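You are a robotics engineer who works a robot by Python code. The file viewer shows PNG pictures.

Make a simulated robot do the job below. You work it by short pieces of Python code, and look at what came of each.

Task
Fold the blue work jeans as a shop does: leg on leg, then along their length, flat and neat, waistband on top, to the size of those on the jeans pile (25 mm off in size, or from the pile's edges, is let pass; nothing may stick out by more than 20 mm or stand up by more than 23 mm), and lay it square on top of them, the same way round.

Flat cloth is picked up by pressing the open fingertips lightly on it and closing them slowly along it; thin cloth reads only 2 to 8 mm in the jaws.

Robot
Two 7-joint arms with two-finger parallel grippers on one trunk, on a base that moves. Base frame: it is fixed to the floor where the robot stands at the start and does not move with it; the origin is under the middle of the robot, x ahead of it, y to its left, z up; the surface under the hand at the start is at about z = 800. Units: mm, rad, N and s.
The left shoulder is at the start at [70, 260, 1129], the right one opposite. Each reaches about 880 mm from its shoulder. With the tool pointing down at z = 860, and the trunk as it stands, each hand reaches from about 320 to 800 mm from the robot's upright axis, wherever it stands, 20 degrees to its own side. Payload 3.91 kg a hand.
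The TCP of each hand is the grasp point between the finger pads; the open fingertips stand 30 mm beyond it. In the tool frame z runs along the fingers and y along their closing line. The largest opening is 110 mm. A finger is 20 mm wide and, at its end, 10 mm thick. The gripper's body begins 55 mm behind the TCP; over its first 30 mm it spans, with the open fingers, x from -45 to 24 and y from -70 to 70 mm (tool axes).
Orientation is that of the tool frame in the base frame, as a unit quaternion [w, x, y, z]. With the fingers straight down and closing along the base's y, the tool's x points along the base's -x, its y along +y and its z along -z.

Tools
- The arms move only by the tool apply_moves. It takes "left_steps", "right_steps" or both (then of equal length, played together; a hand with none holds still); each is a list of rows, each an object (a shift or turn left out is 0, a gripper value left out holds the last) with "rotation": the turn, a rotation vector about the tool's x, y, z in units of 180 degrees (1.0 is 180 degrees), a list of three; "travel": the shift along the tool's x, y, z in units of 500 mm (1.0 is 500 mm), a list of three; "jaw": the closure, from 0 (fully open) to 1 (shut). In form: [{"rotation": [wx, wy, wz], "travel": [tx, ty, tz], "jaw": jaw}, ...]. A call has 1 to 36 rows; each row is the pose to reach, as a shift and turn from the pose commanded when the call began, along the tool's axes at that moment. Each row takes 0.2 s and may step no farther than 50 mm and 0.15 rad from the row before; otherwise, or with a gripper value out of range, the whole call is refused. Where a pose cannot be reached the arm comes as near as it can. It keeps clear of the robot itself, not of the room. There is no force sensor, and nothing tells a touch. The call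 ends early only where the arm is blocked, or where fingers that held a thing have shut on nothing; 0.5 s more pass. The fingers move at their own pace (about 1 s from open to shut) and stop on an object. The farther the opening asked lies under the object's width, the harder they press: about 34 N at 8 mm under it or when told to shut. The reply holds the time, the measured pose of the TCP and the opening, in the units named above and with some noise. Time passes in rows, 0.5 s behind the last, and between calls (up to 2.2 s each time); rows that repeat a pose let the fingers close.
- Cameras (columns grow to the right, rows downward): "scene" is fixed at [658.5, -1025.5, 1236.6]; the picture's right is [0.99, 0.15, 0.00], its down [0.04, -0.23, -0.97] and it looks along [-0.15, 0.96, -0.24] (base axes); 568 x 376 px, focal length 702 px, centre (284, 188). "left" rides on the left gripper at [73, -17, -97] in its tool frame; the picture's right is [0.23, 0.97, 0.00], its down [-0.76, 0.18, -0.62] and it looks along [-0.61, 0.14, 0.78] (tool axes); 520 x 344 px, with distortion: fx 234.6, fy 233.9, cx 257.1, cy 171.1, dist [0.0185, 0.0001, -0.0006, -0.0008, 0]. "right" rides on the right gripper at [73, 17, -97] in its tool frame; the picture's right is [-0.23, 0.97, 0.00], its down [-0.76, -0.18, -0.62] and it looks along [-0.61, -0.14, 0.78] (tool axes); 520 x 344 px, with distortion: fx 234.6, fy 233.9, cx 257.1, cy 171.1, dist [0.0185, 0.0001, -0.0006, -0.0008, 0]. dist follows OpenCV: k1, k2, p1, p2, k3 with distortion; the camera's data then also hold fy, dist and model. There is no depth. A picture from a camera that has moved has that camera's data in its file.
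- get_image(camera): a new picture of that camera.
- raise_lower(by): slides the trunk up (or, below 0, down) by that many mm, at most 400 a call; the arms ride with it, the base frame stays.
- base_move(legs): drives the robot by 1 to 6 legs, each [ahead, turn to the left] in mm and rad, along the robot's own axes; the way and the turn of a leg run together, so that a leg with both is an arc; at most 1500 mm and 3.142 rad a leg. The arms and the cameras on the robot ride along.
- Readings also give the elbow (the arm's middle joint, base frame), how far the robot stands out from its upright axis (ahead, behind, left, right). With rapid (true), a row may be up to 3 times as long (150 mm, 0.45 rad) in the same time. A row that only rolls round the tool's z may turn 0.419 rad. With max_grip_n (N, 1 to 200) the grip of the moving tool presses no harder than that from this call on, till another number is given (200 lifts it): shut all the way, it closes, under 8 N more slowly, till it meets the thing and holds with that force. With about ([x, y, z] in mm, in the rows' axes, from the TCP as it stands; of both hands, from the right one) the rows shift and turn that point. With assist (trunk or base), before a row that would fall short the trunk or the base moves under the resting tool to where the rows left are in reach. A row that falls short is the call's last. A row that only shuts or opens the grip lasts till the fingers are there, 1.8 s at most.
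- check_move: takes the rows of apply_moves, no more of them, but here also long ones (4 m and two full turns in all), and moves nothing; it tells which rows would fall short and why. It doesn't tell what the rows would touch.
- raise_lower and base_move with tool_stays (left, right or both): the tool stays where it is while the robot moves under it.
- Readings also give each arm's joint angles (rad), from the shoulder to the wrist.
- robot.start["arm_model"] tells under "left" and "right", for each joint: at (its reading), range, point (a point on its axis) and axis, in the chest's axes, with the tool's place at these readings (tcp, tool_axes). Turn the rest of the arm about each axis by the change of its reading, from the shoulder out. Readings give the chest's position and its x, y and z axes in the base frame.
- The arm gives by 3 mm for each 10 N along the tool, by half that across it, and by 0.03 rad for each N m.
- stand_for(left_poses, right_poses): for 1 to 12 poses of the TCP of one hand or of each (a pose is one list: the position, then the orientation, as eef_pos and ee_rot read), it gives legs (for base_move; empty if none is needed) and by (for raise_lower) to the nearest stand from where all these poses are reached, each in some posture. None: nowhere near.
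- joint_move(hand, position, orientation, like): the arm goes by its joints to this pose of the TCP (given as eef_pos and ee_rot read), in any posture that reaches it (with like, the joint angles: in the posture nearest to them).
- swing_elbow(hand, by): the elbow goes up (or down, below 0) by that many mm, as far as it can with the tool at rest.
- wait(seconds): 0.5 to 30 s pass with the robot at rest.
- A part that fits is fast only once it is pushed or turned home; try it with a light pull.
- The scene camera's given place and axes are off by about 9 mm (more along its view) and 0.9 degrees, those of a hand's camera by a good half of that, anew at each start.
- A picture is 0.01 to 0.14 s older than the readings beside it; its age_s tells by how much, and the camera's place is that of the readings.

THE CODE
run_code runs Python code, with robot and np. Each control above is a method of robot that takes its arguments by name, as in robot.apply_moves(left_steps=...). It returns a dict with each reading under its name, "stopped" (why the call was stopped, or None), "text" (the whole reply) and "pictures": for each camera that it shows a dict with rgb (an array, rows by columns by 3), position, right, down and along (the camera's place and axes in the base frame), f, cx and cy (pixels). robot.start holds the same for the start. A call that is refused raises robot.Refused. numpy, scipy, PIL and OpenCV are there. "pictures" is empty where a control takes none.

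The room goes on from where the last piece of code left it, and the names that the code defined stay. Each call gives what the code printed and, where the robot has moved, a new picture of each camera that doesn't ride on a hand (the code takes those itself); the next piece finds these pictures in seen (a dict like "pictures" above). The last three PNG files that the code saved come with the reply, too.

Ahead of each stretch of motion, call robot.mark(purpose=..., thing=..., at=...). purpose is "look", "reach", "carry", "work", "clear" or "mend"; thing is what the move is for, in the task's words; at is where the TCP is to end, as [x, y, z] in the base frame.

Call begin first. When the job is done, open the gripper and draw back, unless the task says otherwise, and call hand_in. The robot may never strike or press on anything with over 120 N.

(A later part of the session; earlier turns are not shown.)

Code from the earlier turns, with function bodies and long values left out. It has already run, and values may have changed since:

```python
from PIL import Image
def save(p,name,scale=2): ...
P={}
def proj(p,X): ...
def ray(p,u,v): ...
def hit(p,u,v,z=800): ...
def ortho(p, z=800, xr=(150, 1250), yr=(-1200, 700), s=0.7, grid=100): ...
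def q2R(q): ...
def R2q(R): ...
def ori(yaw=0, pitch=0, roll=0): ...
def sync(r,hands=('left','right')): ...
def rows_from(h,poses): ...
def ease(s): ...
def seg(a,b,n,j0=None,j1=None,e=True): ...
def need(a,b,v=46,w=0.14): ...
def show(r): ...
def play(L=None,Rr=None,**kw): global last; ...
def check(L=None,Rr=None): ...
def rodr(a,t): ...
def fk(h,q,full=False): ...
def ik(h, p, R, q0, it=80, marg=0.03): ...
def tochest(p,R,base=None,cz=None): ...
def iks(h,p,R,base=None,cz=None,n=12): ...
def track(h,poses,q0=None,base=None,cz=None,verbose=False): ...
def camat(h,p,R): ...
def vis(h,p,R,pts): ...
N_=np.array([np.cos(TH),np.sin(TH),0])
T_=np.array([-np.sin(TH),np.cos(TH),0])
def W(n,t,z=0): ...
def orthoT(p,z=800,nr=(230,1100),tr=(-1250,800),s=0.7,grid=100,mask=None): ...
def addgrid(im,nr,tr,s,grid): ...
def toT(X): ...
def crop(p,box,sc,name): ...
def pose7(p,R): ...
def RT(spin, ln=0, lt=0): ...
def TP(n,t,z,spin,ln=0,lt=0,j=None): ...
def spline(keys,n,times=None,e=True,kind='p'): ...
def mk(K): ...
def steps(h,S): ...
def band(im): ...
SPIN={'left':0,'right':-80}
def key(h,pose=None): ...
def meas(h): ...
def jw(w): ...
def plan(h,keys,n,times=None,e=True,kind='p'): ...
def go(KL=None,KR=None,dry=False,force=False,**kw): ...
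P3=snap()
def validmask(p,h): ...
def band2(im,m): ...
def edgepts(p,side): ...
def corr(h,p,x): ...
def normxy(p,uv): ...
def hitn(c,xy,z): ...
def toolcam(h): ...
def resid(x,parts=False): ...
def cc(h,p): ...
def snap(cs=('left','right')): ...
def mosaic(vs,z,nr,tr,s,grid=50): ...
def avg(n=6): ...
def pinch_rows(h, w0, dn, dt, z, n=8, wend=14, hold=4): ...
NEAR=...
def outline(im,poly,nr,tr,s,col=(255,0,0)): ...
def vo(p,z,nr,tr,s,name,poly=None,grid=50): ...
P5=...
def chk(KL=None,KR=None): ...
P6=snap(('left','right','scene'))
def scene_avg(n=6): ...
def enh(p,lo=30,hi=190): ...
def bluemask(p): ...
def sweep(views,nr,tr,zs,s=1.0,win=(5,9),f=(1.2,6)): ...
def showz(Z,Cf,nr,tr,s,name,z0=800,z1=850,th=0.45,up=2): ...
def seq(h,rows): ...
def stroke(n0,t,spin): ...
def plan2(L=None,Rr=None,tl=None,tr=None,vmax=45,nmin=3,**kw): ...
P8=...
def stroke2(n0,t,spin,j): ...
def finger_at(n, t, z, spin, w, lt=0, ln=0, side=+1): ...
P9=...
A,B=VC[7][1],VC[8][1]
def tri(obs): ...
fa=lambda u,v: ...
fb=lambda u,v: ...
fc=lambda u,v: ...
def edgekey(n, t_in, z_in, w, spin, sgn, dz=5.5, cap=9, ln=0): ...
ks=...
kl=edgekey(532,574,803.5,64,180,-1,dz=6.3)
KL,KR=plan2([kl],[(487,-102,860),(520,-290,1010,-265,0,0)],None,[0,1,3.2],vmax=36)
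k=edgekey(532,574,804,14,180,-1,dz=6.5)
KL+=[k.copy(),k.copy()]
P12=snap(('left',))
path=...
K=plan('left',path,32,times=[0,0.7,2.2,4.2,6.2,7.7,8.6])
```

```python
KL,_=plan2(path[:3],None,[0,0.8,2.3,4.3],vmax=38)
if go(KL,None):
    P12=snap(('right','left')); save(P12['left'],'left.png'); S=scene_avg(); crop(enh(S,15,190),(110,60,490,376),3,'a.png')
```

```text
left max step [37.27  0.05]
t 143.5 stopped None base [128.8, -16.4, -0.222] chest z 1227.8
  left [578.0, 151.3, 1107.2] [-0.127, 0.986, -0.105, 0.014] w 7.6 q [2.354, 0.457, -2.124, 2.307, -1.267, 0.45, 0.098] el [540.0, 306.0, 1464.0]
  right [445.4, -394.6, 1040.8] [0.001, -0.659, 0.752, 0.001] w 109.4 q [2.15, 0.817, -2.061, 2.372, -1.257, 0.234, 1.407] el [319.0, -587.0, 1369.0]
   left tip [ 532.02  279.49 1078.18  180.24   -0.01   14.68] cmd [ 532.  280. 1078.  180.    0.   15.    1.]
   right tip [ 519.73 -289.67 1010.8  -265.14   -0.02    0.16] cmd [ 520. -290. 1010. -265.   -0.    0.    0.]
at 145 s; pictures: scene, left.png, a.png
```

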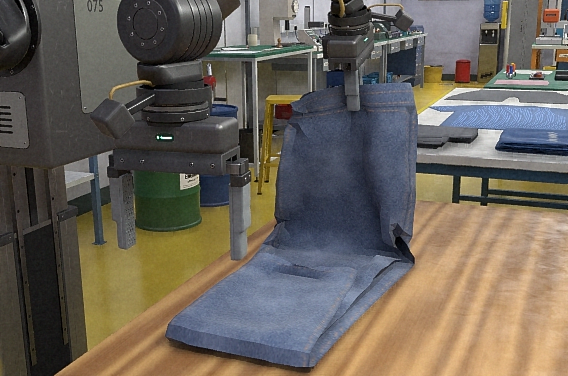

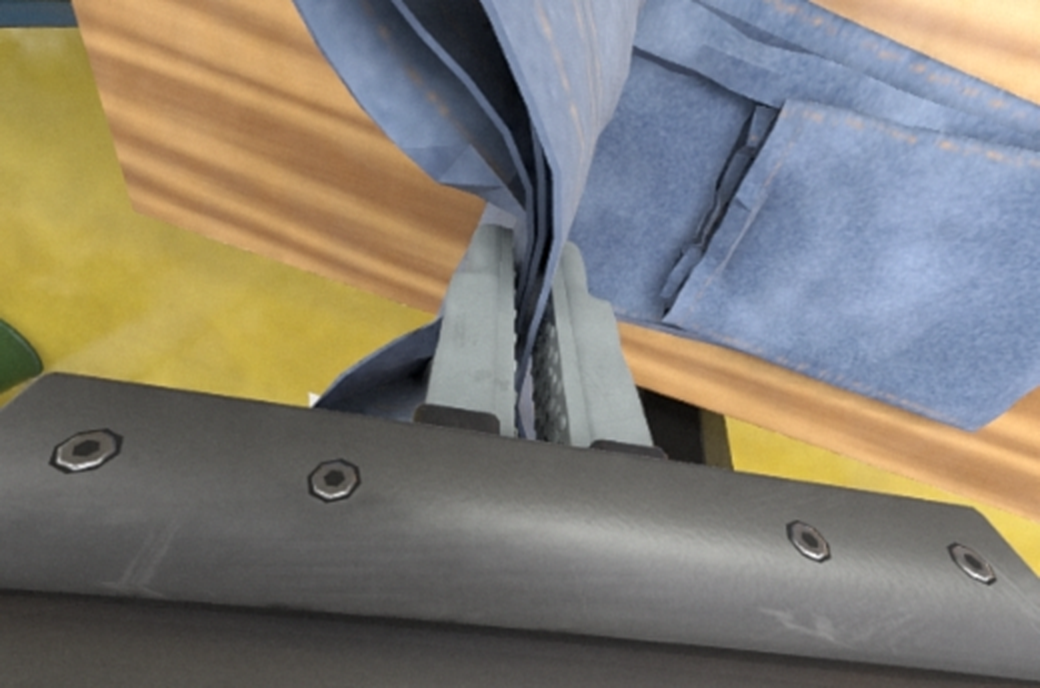

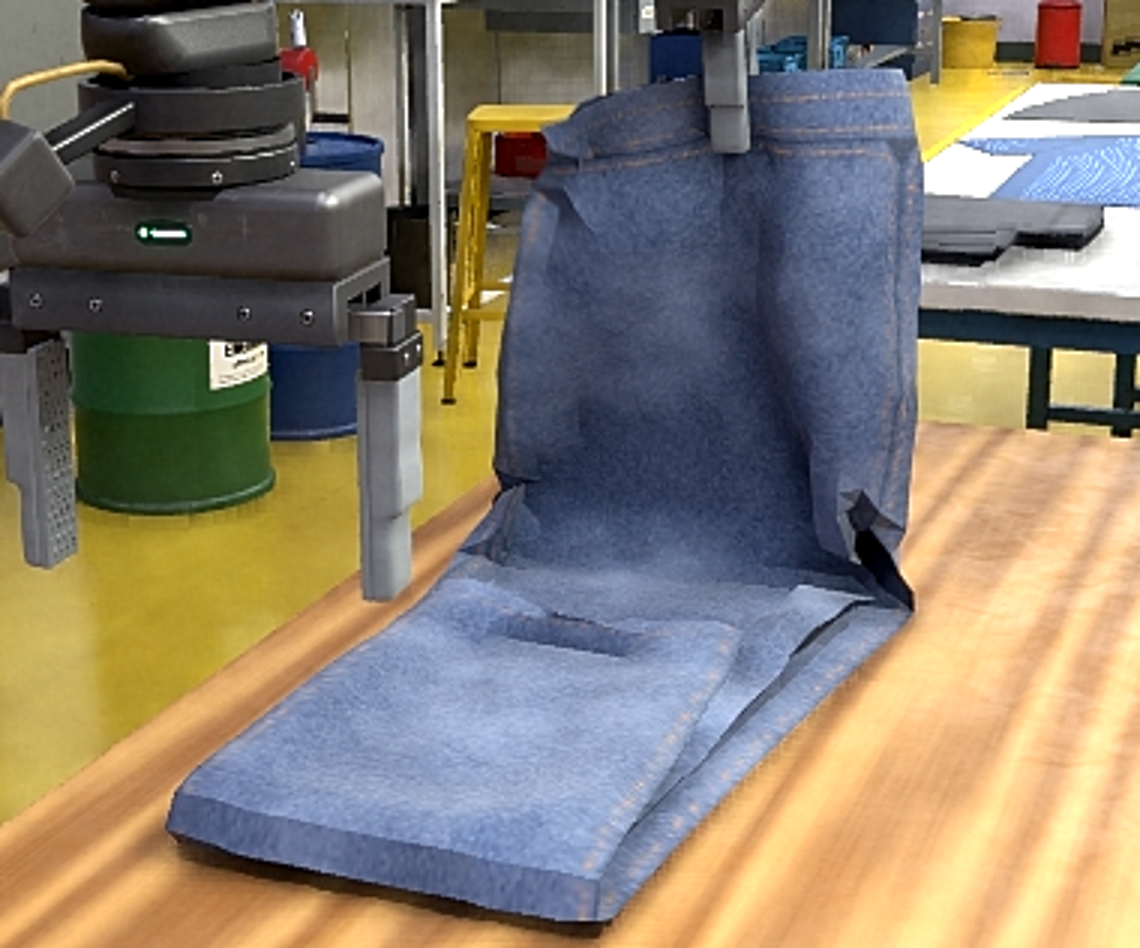

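```python
KL,_=plan2([(531,65,1015,180,0,12),(530,-35,908,180,0,5),(530,-66,848,180,0,2)],None,[0,2,3.6,4.7],vmax=34)
if go(KL,None):
    P12=snap(('right','left')); save(P12['left'],'left.png'); S=scene_avg(); crop(enh(S,15,190),(130,150,470,376),4,'a.png'); vo(enh(S),820,(320,700),(-200,400),2.2,'b.png',NEAR)
```

```text
left max step [32.82  0.03]
t 148.9 stopped None base [128.8, -16.4, -0.222] chest z 1226.9
  left [503.8, -179.0, 877.3] [-0.018, 0.994, -0.11, 0.0] w 7.6 q [1.691, -0.307, -2.046, 1.604, -1.089, 0.113, 0.337] el [566.0, 10.0, 1255.0]
  right [445.6, -394.4, 1040.8] [0.001, -0.659, 0.752, 0.001] w 109.4 q [2.152, 0.817, -2.059, 2.372, -1.258, 0.236, 1.407] el [318.0, -587.0, 1368.0]
   left tip [530.37 -65.57 847.32 179.77  -0.22   2.05] cmd [530. -66. 848. 180.  -0.   2.   1.]
   right tip [ 519.88 -289.43 1010.8  -265.14   -0.02    0.16] cmd [ 520. -290. 1010. -265.   -0.    0.    0.]
at 149 s; pictures: scene, left.png, a.png, b.png
```

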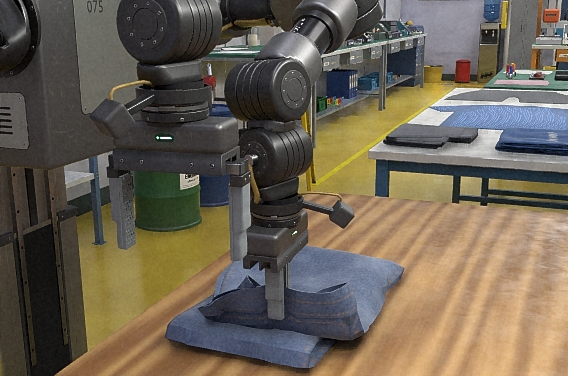

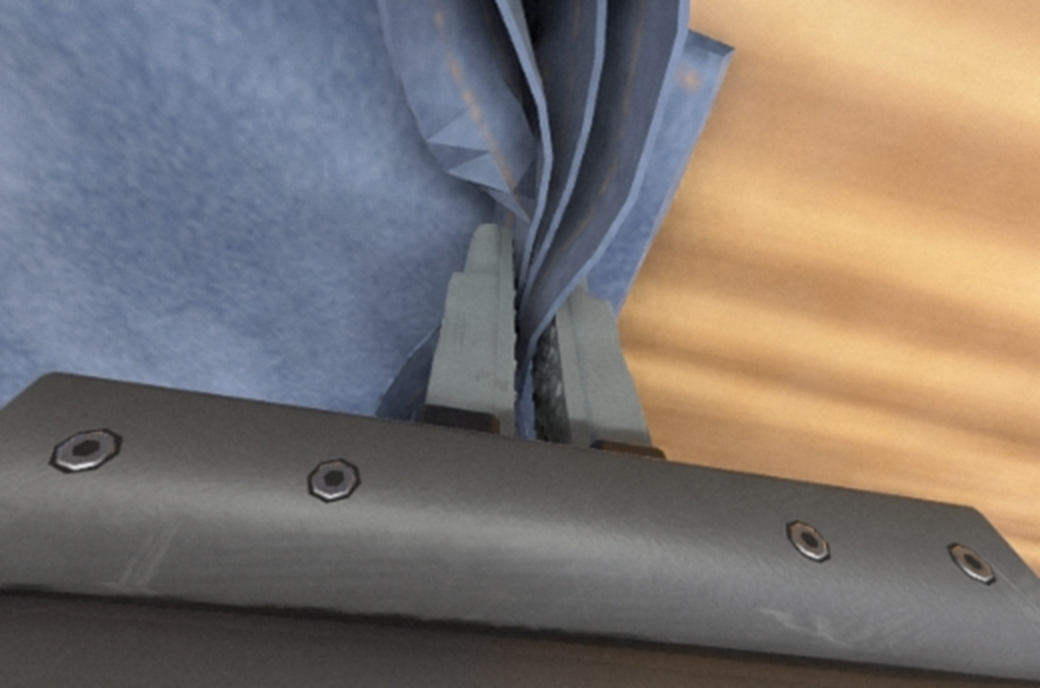

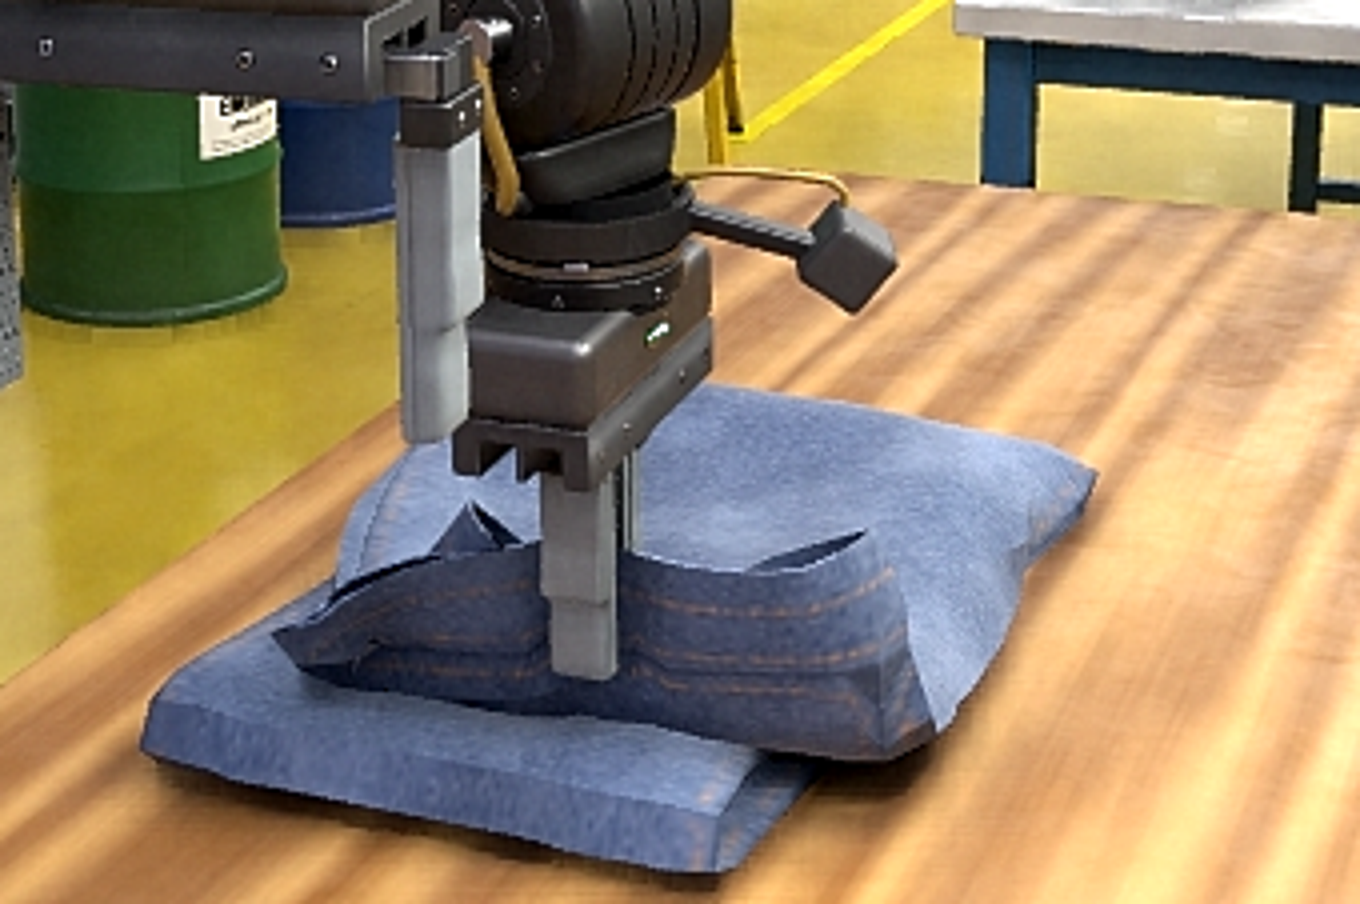

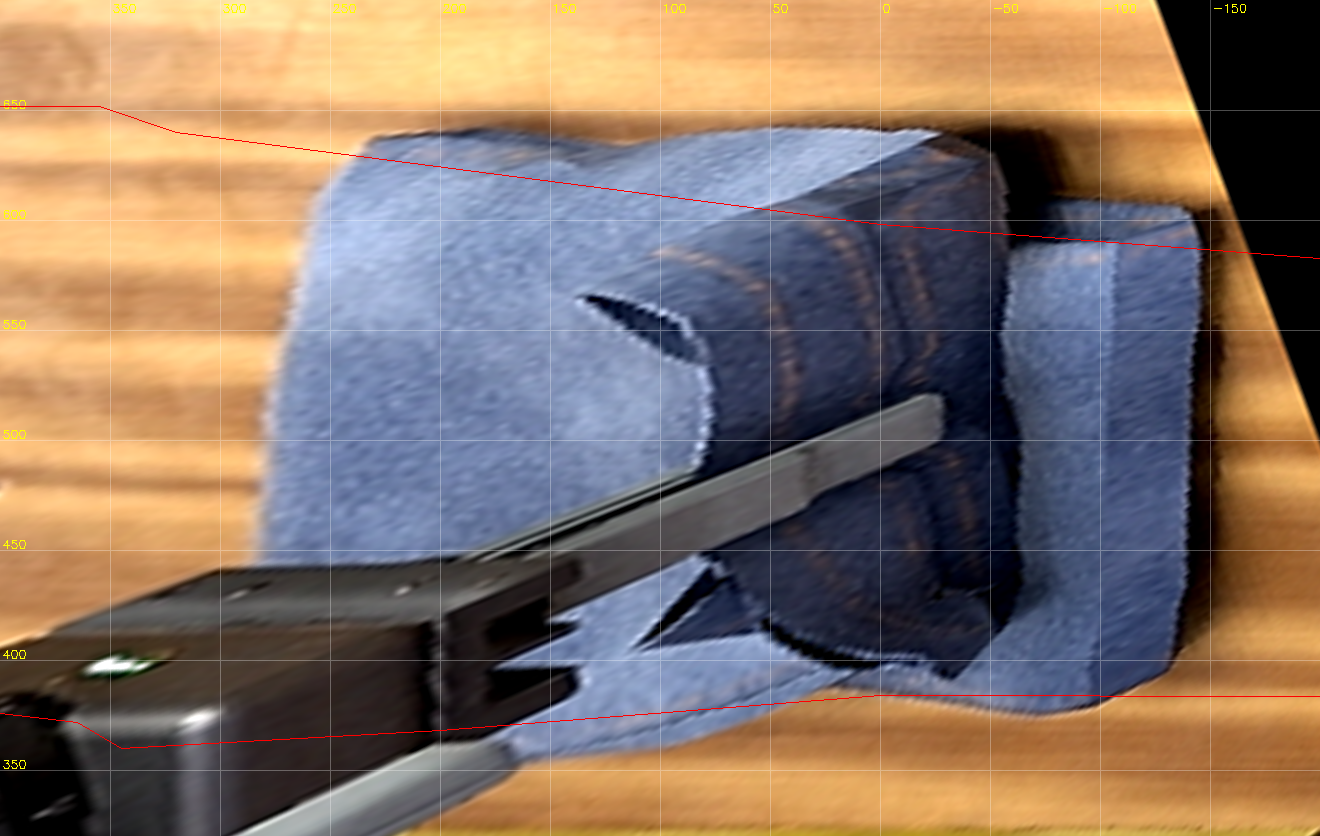

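```python
KL=[finger_at(530,t,z,180,w,lt,0,+1) for w,lt,t,z in ((22,-2,-57,846),(36,-6,-57,844),(50,-9,-57,843),(60,-12,-57,842))]
KL+=spline([KL[-1],finger_at(530,-78,845,180,60,-17,0,1),finger_at(530,-95,834,180,60,-20,0,1),finger_at(530,-102,822,180,60,-21,0,1)],7)
KL+=[KL[-1]]
if go(KL,None):
    P12=snap(('right','left')); save(P12['left'],'left.png'); S=scene_avg(); crop(enh(S,15,190),(130,150,470,376),4,'a.png')
```

```text
left max step [10.72  0.07]
t 151.5 stopped None base [128.8, -16.4, -0.222] chest z 1226.9
  left [490.9, -234.7, 863.7] [0.178, 0.978, -0.108, -0.021] w 60.1 q [1.552, -0.166, -1.984, 1.656, -0.812, -0.134, 0.213] el [594.0, 55.0, 1208.0]
  right [445.3, -394.3, 1041.0] [0.001, -0.659, 0.752, 0.001] w 109.4 q [2.152, 0.817, -2.059, 2.372, -1.258, 0.236, 1.407] el [318.0, -587.0, 1368.0]
   left tip [ 529.73 -134.39  835.63  179.8    -0.23  -20.65] cmd [ 530.   -134.68  834.54  180.      0.    -21.      0.45]
   right tip [ 519.57 -289.4  1011.   -265.14   -0.02    0.16] cmd [ 520. -290. 1010. -265.   -0.    0.    0.]
at 152 s; pictures: scene, left.png, a.png
```

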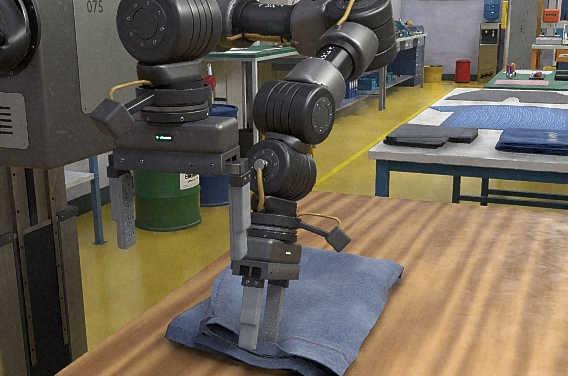

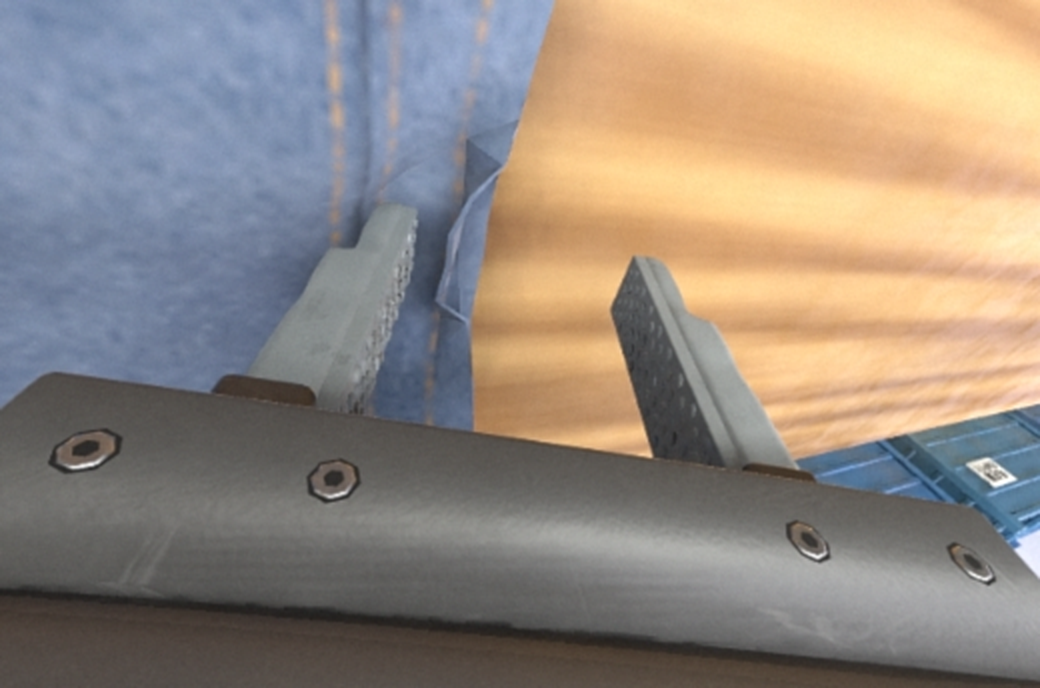

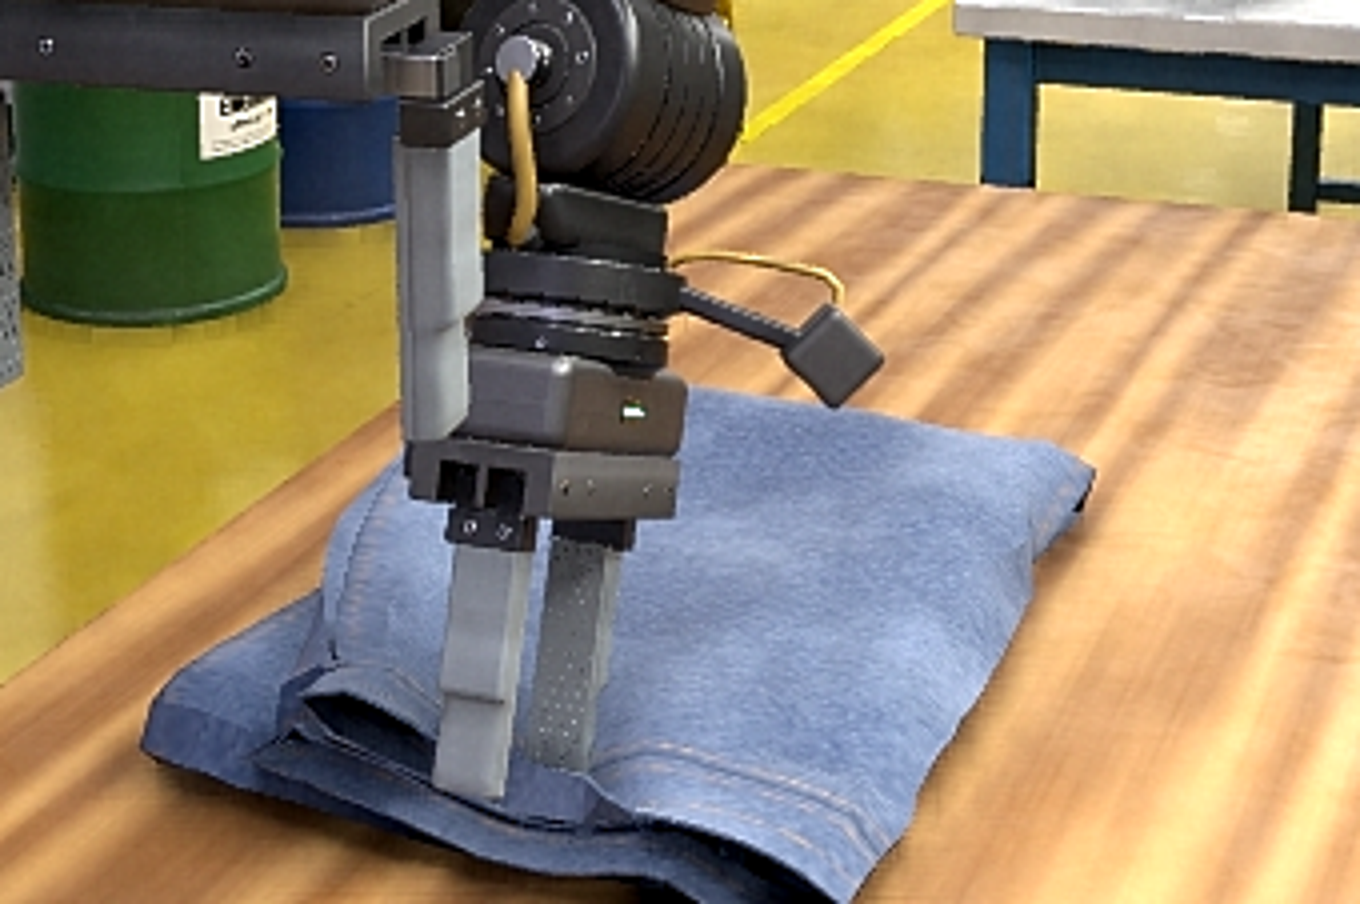

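```python
robot.mark(purpose='reach',thing='waist fold of the blue work jeans, to press it',at=TP(500,230,815,90)[0].tolist())
k=np.array(key('left'))
KL,_=plan2([k+[0,6,45,-5,0,0,0],(520,-40,990,135,0,-14,jw(90)),(505,30,1060,90,0,-12,0)],None,[0,1,3.2,5.2],vmax=40)
if go(KL,None):
    P13=snap(('right','left')); S=scene_avg(); crop(enh(S,15,190),(130,200,470,376),4,'a.png')
    vo(enh(P13['left'],15,220),830,(320,700),(-170,330),2.6,'b.png',NEAR,25); vo(enh(P13['right'],15,220),825,(320,700),(-200,100),2.6,'c.png',NEAR,25)
    print(toT(P13['left']['position']),toT(P13['right']['position']))
```

```text
left max step [26.71  0.14]
t 155.9 stopped None base [128.8, -16.4, -0.222] chest z 1227.5
  left [501.3, -73.6, 1089.7] [-0.083, -0.623, 0.775, -0.064] w 109.1 q [2.175, 0.195, -1.852, 2.21, -0.892, 0.288, -1.047] el [572.0, 198.0, 1434.0]
  right [445.6, -394.2, 1040.9] [0.001, -0.659, 0.752, 0.001] w 109.4 q [2.15, 0.815, -2.059, 2.372, -1.257, 0.234, 1.408] el [319.0, -587.0, 1368.0]
   left tip [ 505.28   29.51 1060.36   89.99   -0.25  -12.03] cmd [ 505.   30. 1060.   90.    0.  -12.    0.]
   right tip [ 519.84 -289.23 1010.9  -265.14   -0.02    0.16] cmd [ 520. -290. 1010. -265.   -0.    0.    0.]
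[ 525.24   -8.34 1191.73] [ 507.96 -367.4  1145.34]
at 156 s; pictures: scene, a.png, b.png, c.png
```

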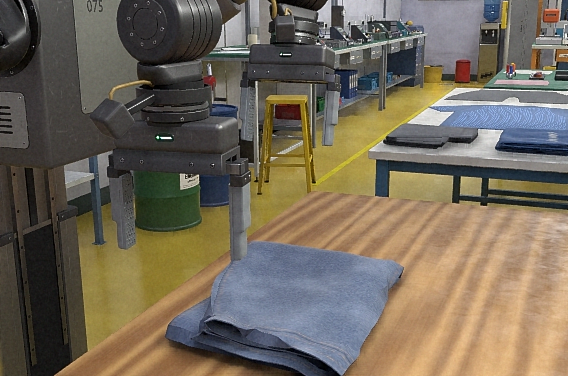

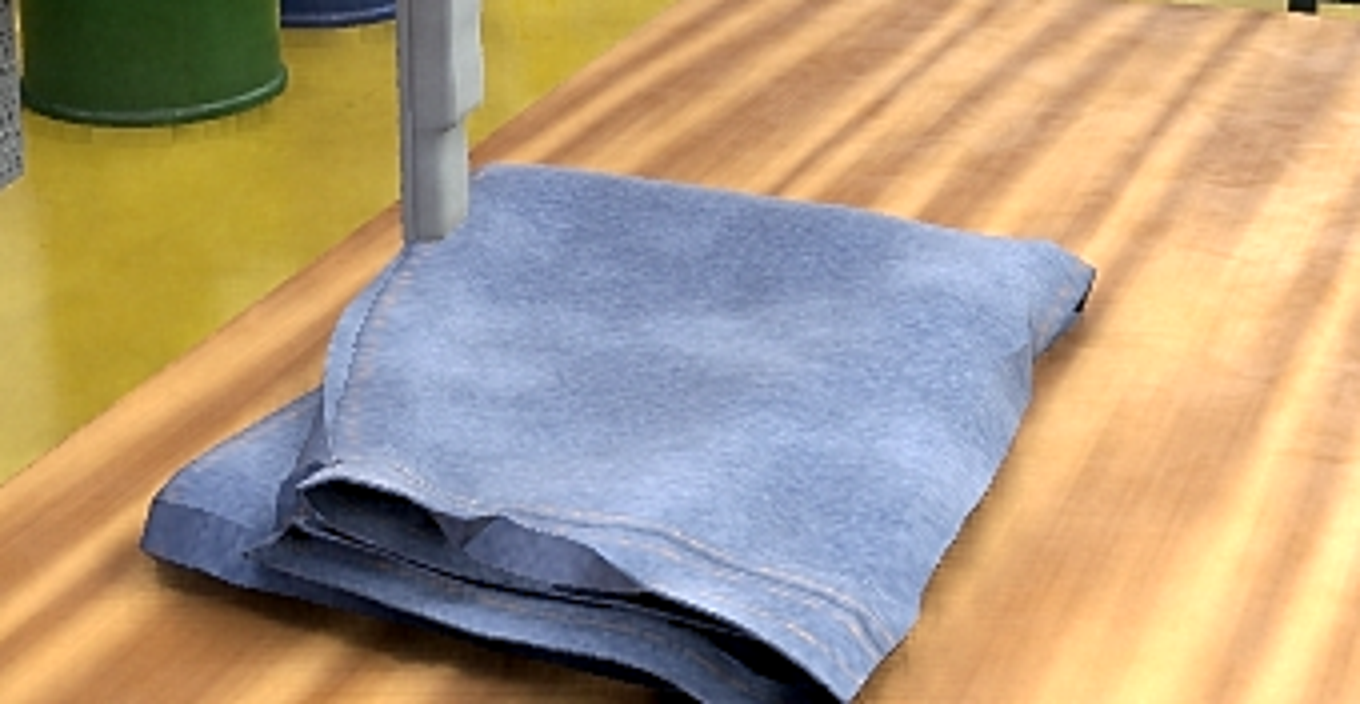

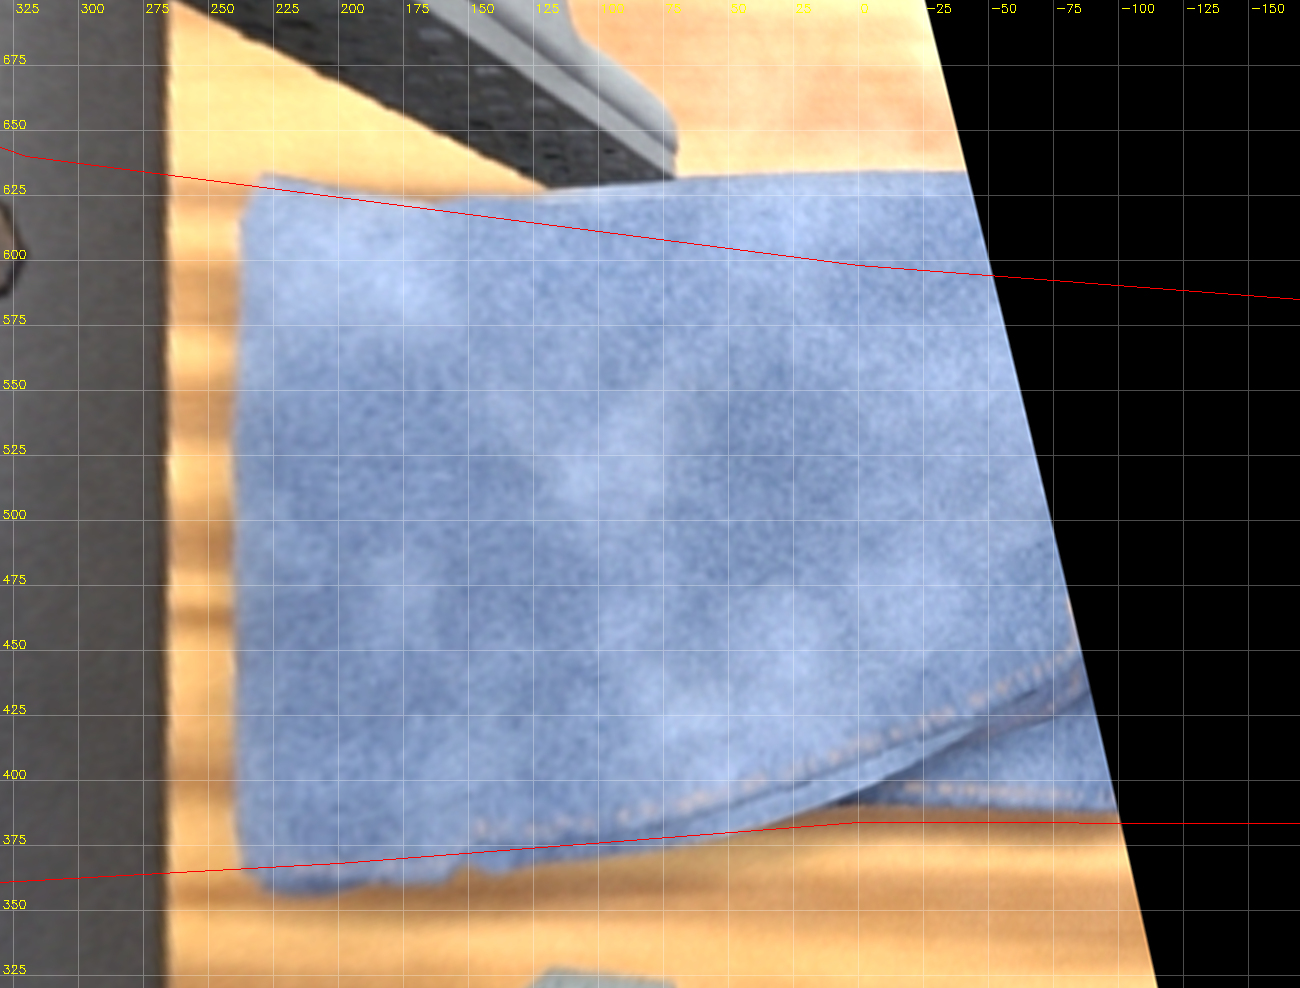

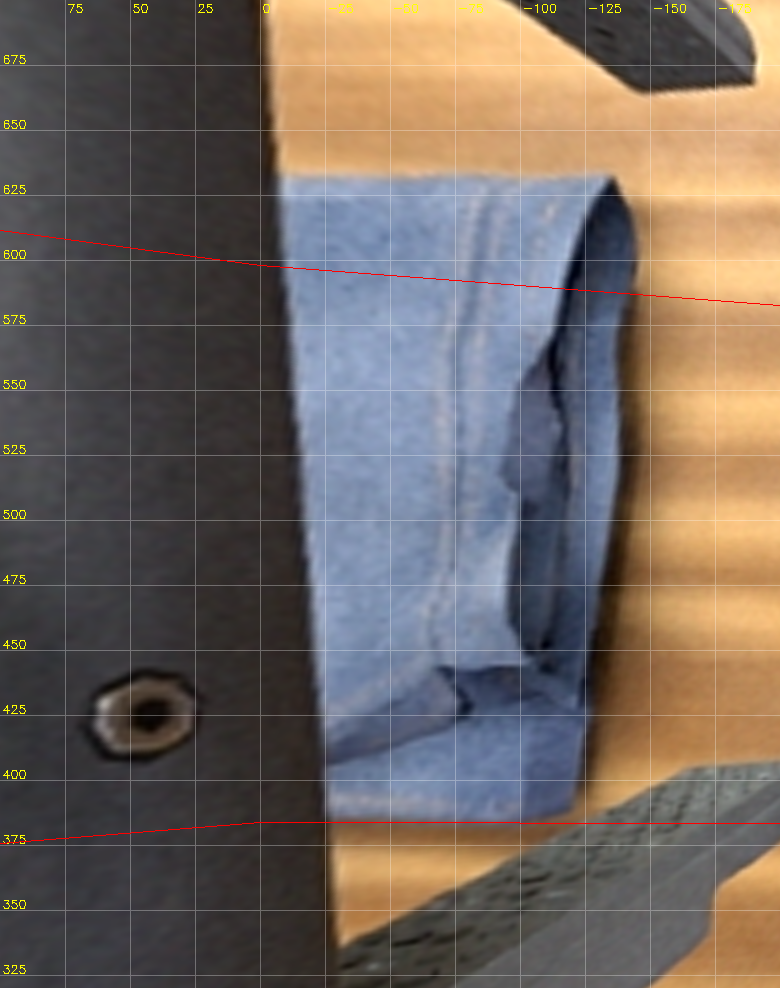

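```python
crop(enh(S,0,150),(0,130,130,376),5,'a.png')
# floor points seen earlier
for nm,p,uv in (('pallet corner R (P5 right)',P5['right'],[(0,280),(185,475)]),('pallet (P5 left)',P5['left'],[(790,432),(1038,262)]),('P9 right',P9['right'],[(915,445),(1010,560)]),('P8 right',P8['right'],[(0,350),(120,520)])):
    print(nm,[toT(hit(p,u/2,v/2,0)) for u,v in uv])
im=[]
for p in (P5['left'],P5['right'],P6['left'],P3['right'],A,B):
    im.append(orthoT(p,0,(-1300,900),(-2000,1200),0.15,500))
Image.fromarray(np.vstack([np.hstack(im[:3]),np.hstack(im[3:])])).save('b.png')
```

```text
pallet corner R (P5 right) [array([-1008.16,  -373.05,     0.  ]), array([-1109.19, -1278.15,     0.  ])]
pallet (P5 left) [array([-1008.75,   829.06,     0.  ]), array([-974.04,   29.92,    0.  ])]
P9 right [array([ -983.39, -1412.14,    -0.  ]), array([-1918.82, -2016.94,    -0.  ])]
P8 right [array([ 376.83, 1437.23,    0.  ]), array([-331.63, 1829.68,    0.  ])]
at 156 s; pictures: a.png, b.png
```

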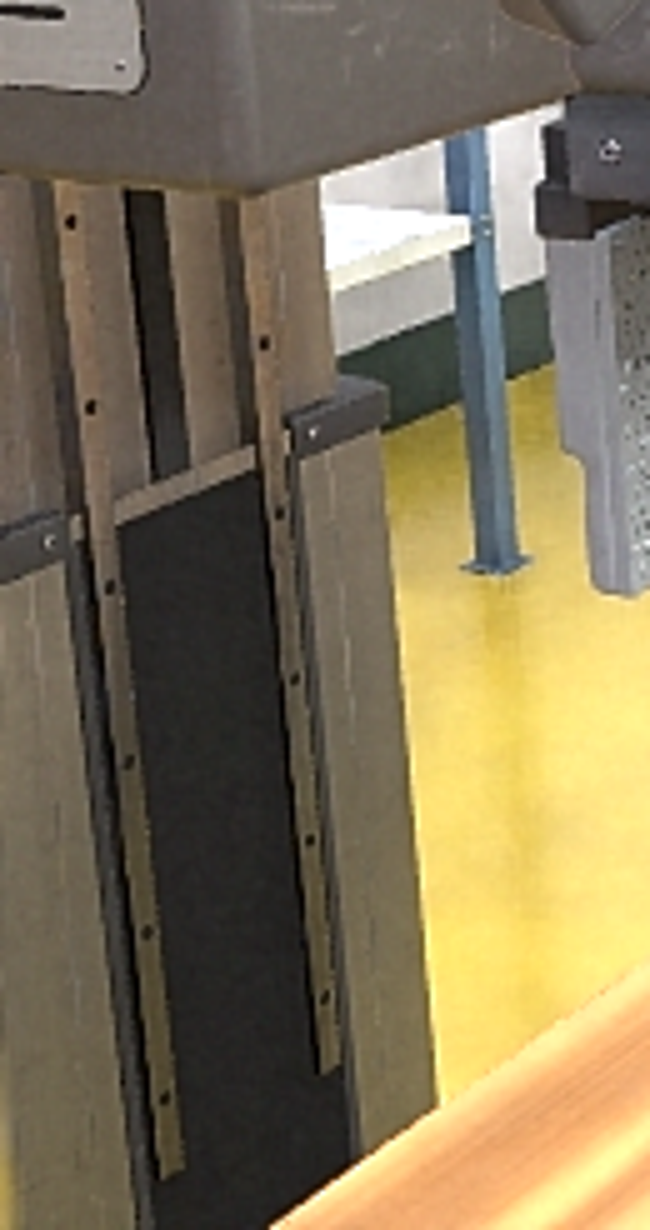

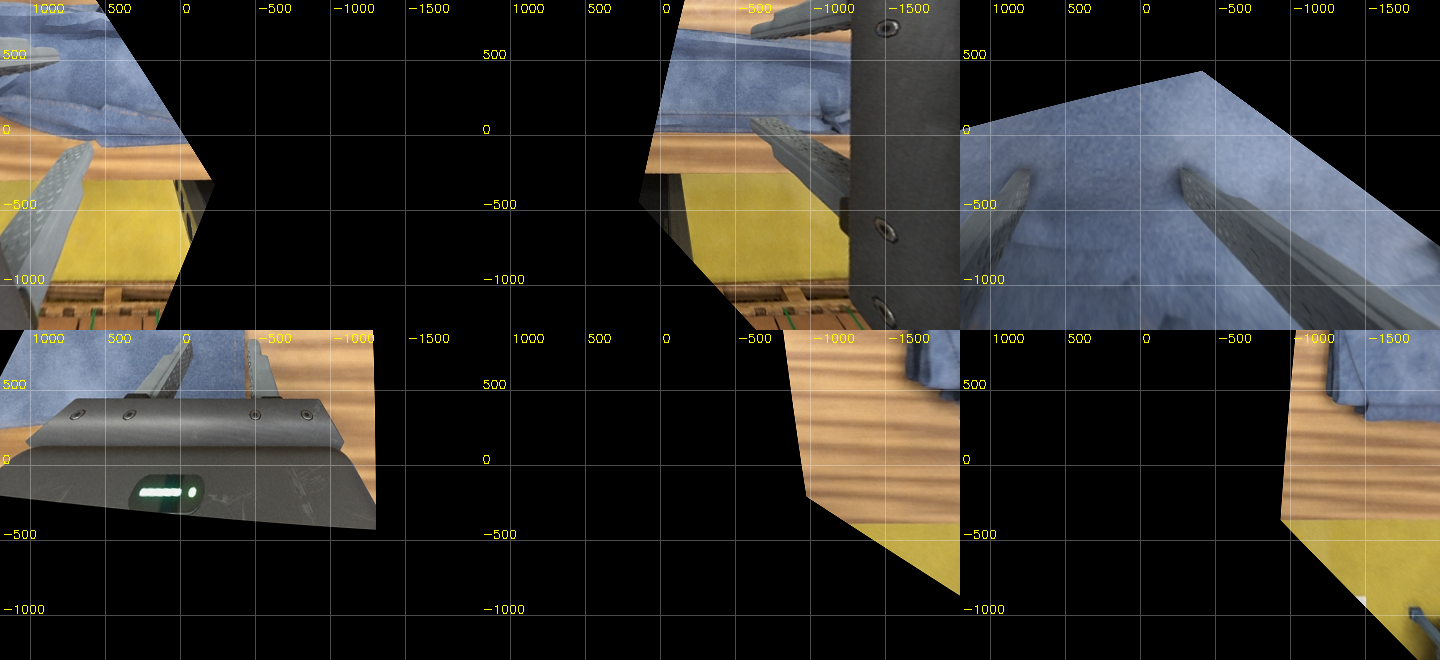

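```python
def at_n(p,u,v,n):
    d=ray(p,u,v); return toT(p['position']+d*(n-p['position']@N_)/(d@N_))
for nf in (120,140,160,180,200,220):
    print(nf,[at_n(S,u/5-.5,130+v/5-.5,nf)[1:] for u,v in ((90,408),(280,513),(385,450),(65,570),(300,465))])
for nf in (120,140,160,180,200):
    print(nf,[at_n(P5['right'],u/2,v/2,nf)[1:] for u,v in ((185,130),(5,215),(165,92))],[at_n(P5['left'],u/2,v/2,nf)[1:] for u,v in ((888,125),(1035,180),(935,75))])
```

```text
120 [array([-78.8 , 952.98]), array([ -1.2 , 896.56]), array([ 52.75, 902.24]), array([-95.97, 907.73]), array([ 10.36, 909.32])]
140 [array([-99.98, 960.72]), array([-24.47, 905.81]), array([ 28.02, 911.34]), array([-116.68,  916.68]), array([-13.22, 918.23])]
160 [array([-121.15,  968.45]), array([-47.74, 915.07]), array([  3.3 , 920.45]), array([-137.4 ,  925.63]), array([-36.8 , 927.14])]
180 [array([-142.33,  976.18]), array([-71.01, 924.32]), array([-21.43, 929.55]), array([-158.11,  934.59]), array([-60.38, 936.05])]
200 [array([-163.5 ,  983.91]), array([-94.28, 933.58]), array([-46.15, 938.65]), array([-178.82,  943.54]), array([-83.97, 944.96])]
220 [array([-184.68,  991.65]), array([-117.55,  942.83]), array([-70.88, 947.75]), array([-199.53,  952.49]), array([-107.55,  953.87])]
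120 [array([-84.16, 549.85]), array([-82.36, 801.93]), array([-44.17, 542.39])] [array([161.64, 568.54]), array([159.81, 754.08]), array([105.22, 560.38])]
140 [array([-81.18, 578.88]), array([-79.46, 818.85]), array([-43.11, 571.77])] [array([167.  , 595.12]), array([165.24, 772.03]), array([113.2 , 587.34])]
160 [array([-78.19, 607.91]), array([-76.56, 835.78]), array([-42.04, 601.16])] [array([172.35, 621.7 ]), array([170.68, 789.99]), array([121.18, 614.3 ])]
180 [array([-75.2 , 636.94]), array([-73.66, 852.71]), array([-40.97, 630.55])] [array([177.71, 648.28]), array([176.12, 807.95]), array([129.15, 641.26])]
200 [array([-72.21, 665.97]), array([-70.75, 869.64]), array([-39.9 , 659.94])] [array([183.06, 674.87]), array([181.56, 825.9 ]), array([137.13, 668.23])]
at 156 s; pictures: none, as the robot has not moved
```

```python
def packkey(w,z_in=818.5,dz=17,cap=20,n=500,t_in=-45): return edgekey(n,t_in,z_in,w,-180,+1,dz=dz,cap=cap)
kr=packkey(100); print(kr)
for L in ([(580,230,1080,90,0,-50),(620,330,1150,90,0,-92)],[(570,200,1070,150,0,-35),(640,300,1060,180,0,-62)],[(570,200,1070,180,0,-30),(620,290,1070,270,0,-58)]):
    try:
        KL,KR=plan2(L,[(505,-150,950,-205,0,5,jw(100)),kr+[0,-3,50,0,0,0,0]],None,[0,2.4,3.4]); print(len(KL),chk(KL,KR))
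    except Exception as e: print(e)
```

```text
[ 500.    -94.4   810.77 -180.      0.      8.89    0.09]
14 every row is in reach
19 every row is in reach
29 left hand would fall short: row 29 (row 29: joint 3, 7 at its end (1 is at the shoulder); short by 3.0 mm and 1.99 rad; another posture of the arm reaches the last pose; with assist the robot looks for a place from which the rows
at 156 s; pictures: scene
```

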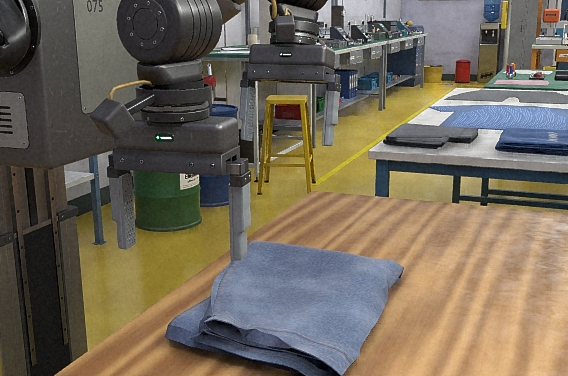

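```python
robot.mark(purpose='reach',thing='folded blue work jeans, waistband end',at=TP(*kr[:6])[0].tolist())
KL,KR=plan2([(580,230,1085,90,0,-55),(630,340,1160,90,0,-99)],[(505,-150,950,-208,0,5,jw(100)),kr+[0,-3,55,0,0,0,0],kr],[0,2.6,4.6],[0,2.4,3.6,4.6])
if go(KL,KR):
    P14=snap(('right','left')); save(P14['left'],'left.png'); save(P14['right'],'right.png'); S=scene_avg(); crop(enh(S,15,190),(130,200,470,376),4,'a.png')
    print(proj(P14['left'],P['scene']['position'])[0]*2)
```

```text
left max step [22.57  0.09]
right max step [24.68  0.14]
t 160.7 stopped None base [128.8, -16.4, -0.222] chest z 1227.1
  left [695.1, 226.2, 1154.9] [0.593, 0.408, -0.506, 0.476] w 109.1 q [1.218, 1.265, -1.517, 1.587, 0.459, 1.262, -1.433] el [464.0, 537.0, 1179.0]
  right [467.5, -203.3, 841.6] [-0.078, 0.991, -0.107, 0.01] w 101.7 q [1.531, 0.332, -2.051, 2.157, -1.007, -0.328, 0.143] el [475.0, -459.0, 1198.0]
   left tip [ 630.33  340.55 1159.57   90.16    0.06  -98.95] cmd [ 630.  340. 1160.   90.    0.  -99.    0.]
   right tip [ 500.34  -93.47  811.97 -179.92    0.17    9.02] cmd [ 500.    -94.4   810.77 -180.      0.      8.89    0.09]
[406.14  35.05]
at 161 s; pictures: scene, left.png, right.png, a.png
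```

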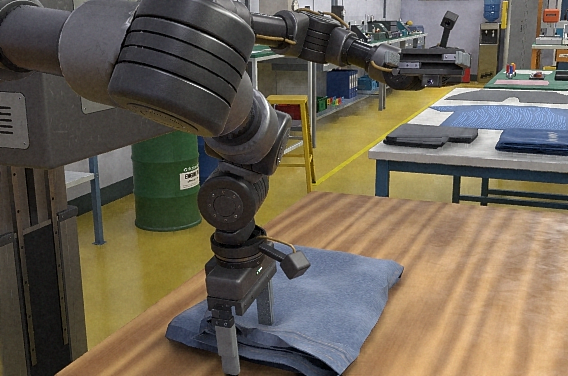

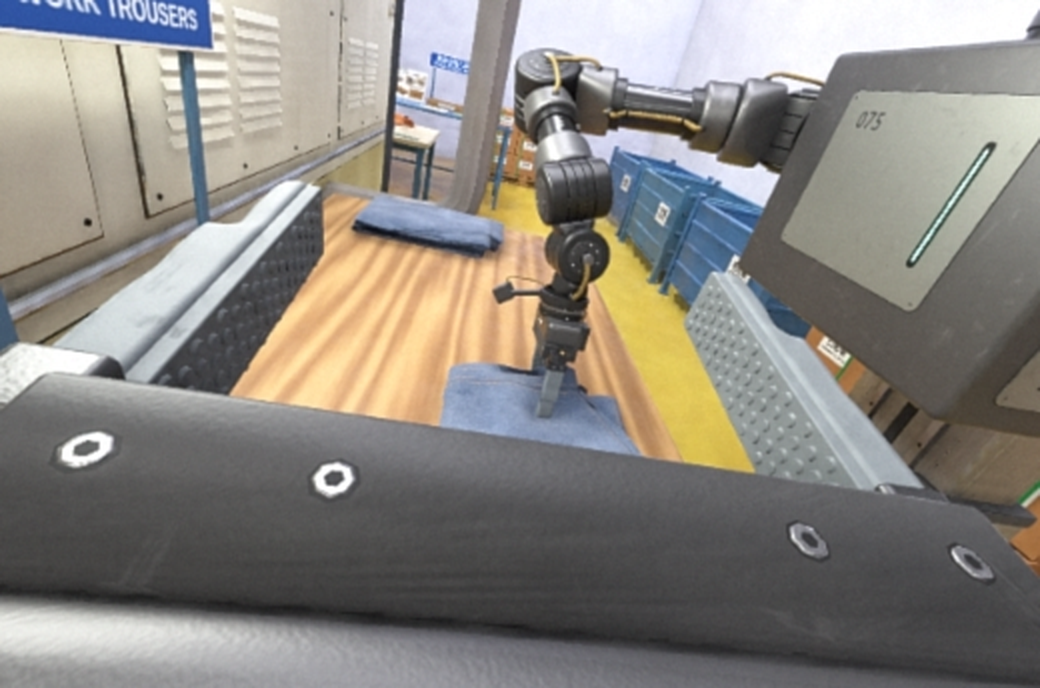

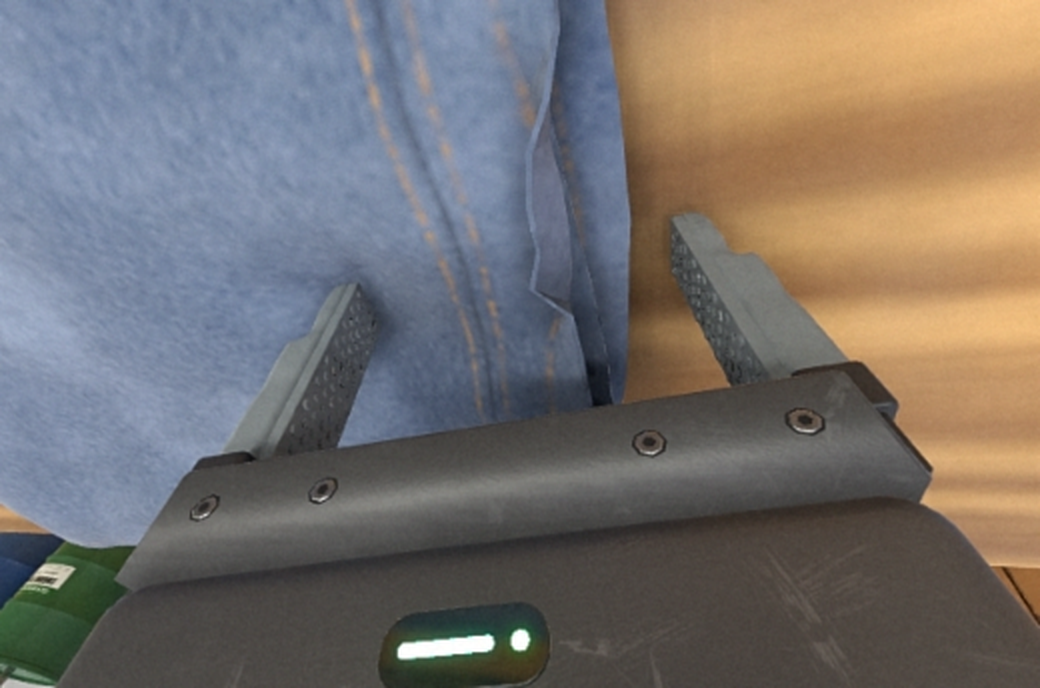

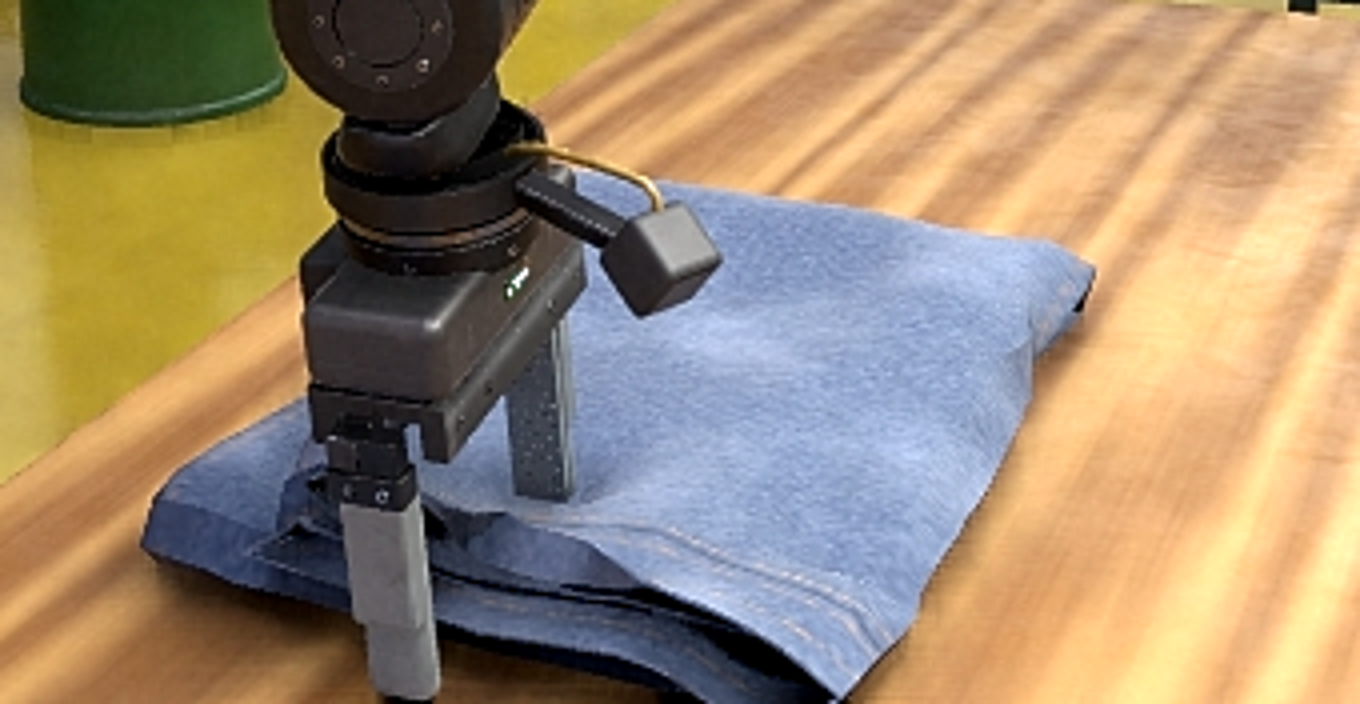

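```python
crop(P14['left'],(160,0,290,140),8,'a.png')
Lp=P14['left']
def at_t(p,u,v,t):
    d=ray(p,u,v); return toT(p['position']+d*(t-p['position']@T_)/(d@T_))
for t in (-1100,-1300,-1500,-1800,-2100):
    print(t,at_t(Lp,240,30,t),at_t(Lp,258,30,t),'|',at_t(B,130+560/5,40+800/5,t),at_t(B,130+712/5,40+800/5,t))
print('post',at_n(Lp,100,108,1050),at_n(Lp,93,26,1050),'sign',at_n(Lp,106,23,1040),at_n(Lp,0,19,1040))
robot.mark(purpose='carry',thing='folded blue work jeans, onto the jeans pile',at=TP(640,-790,900,-270)[0].tolist())
KR=[packkey(w,817.5,17,20) for w in (94,88,82,76,70,64,58,52,46,41,36)]
k=packkey(30,818,17,20); k[6]=jw(36); KR.append(k.copy()); k[6]=1; KR+=[k.copy(),k.copy()]
if go(None,KR,max_grip_n=200):
    P15=snap(('right','left')); save(P15['right'],'right.png'); S=scene_avg(); crop(enh(S,15,190),(130,200,470,376),4,'b.png')
```

```text
-1100 [  692.71 -1100.    1231.34] [  592.89 -1100.    1254.54] | [  612.92 -1100.     989.35] [  713.81 -1100.    1000.79]
-1300 [  698.15 -1300.    1234.71] [  585.61 -1300.    1260.86] | [  597.85 -1300.     919.59] [  725.76 -1300.     934.1 ]
-1500 [  703.6  -1500.    1238.08] [  578.33 -1500.    1267.19] | [  582.78 -1500.     849.83] [  737.71 -1500.     867.4 ]
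-1800 [  711.76 -1800.    1243.13] [  567.42 -1800.    1276.68] | [  560.17 -1800.     745.19] [  755.64 -1800.     767.36]
-2100 [  719.93 -2100.    1248.19] [  556.5  -2100.    1286.17] | [  537.57 -2100.     640.56] [  773.56 -2100.     667.32]
post [1050.   -279.9   916.42] [1050.   -287.5  1136.02] sign [1040.   -334.92 1147.63] [1040.     -6.35 1136.65]
right max step [3.21 0.03]
t 164.4 stopped None base [128.8, -16.4, -0.222] chest z 1227.0
  left [694.3, 226.1, 1155.1] [0.594, 0.406, -0.506, 0.476] w 109.1 q [1.218, 1.265, -1.517, 1.588, 0.459, 1.26, -1.435] el [464.0, 537.0, 1179.0]
  right [473.8, -173.4, 845.9] [-0.177, 0.978, -0.106, 0.018] w 16.6 q [1.468, 0.419, -2.0, 2.154, -0.84, -0.353, -0.01] el [457.0, -486.0, 1177.0]
   left tip [ 629.47  340.3  1159.85   89.89   -0.26  -99.12] cmd [ 630.  340. 1160.   90.    0.  -99.    0.]
   right tip [ 499.91  -57.11  817.8  -179.97   -0.15   20.5 ] cmd [ 500.    -59.1   812.87 -180.      0.     20.      1.  ]
at 165 s; pictures: scene, a.png, right.png, b.png
```

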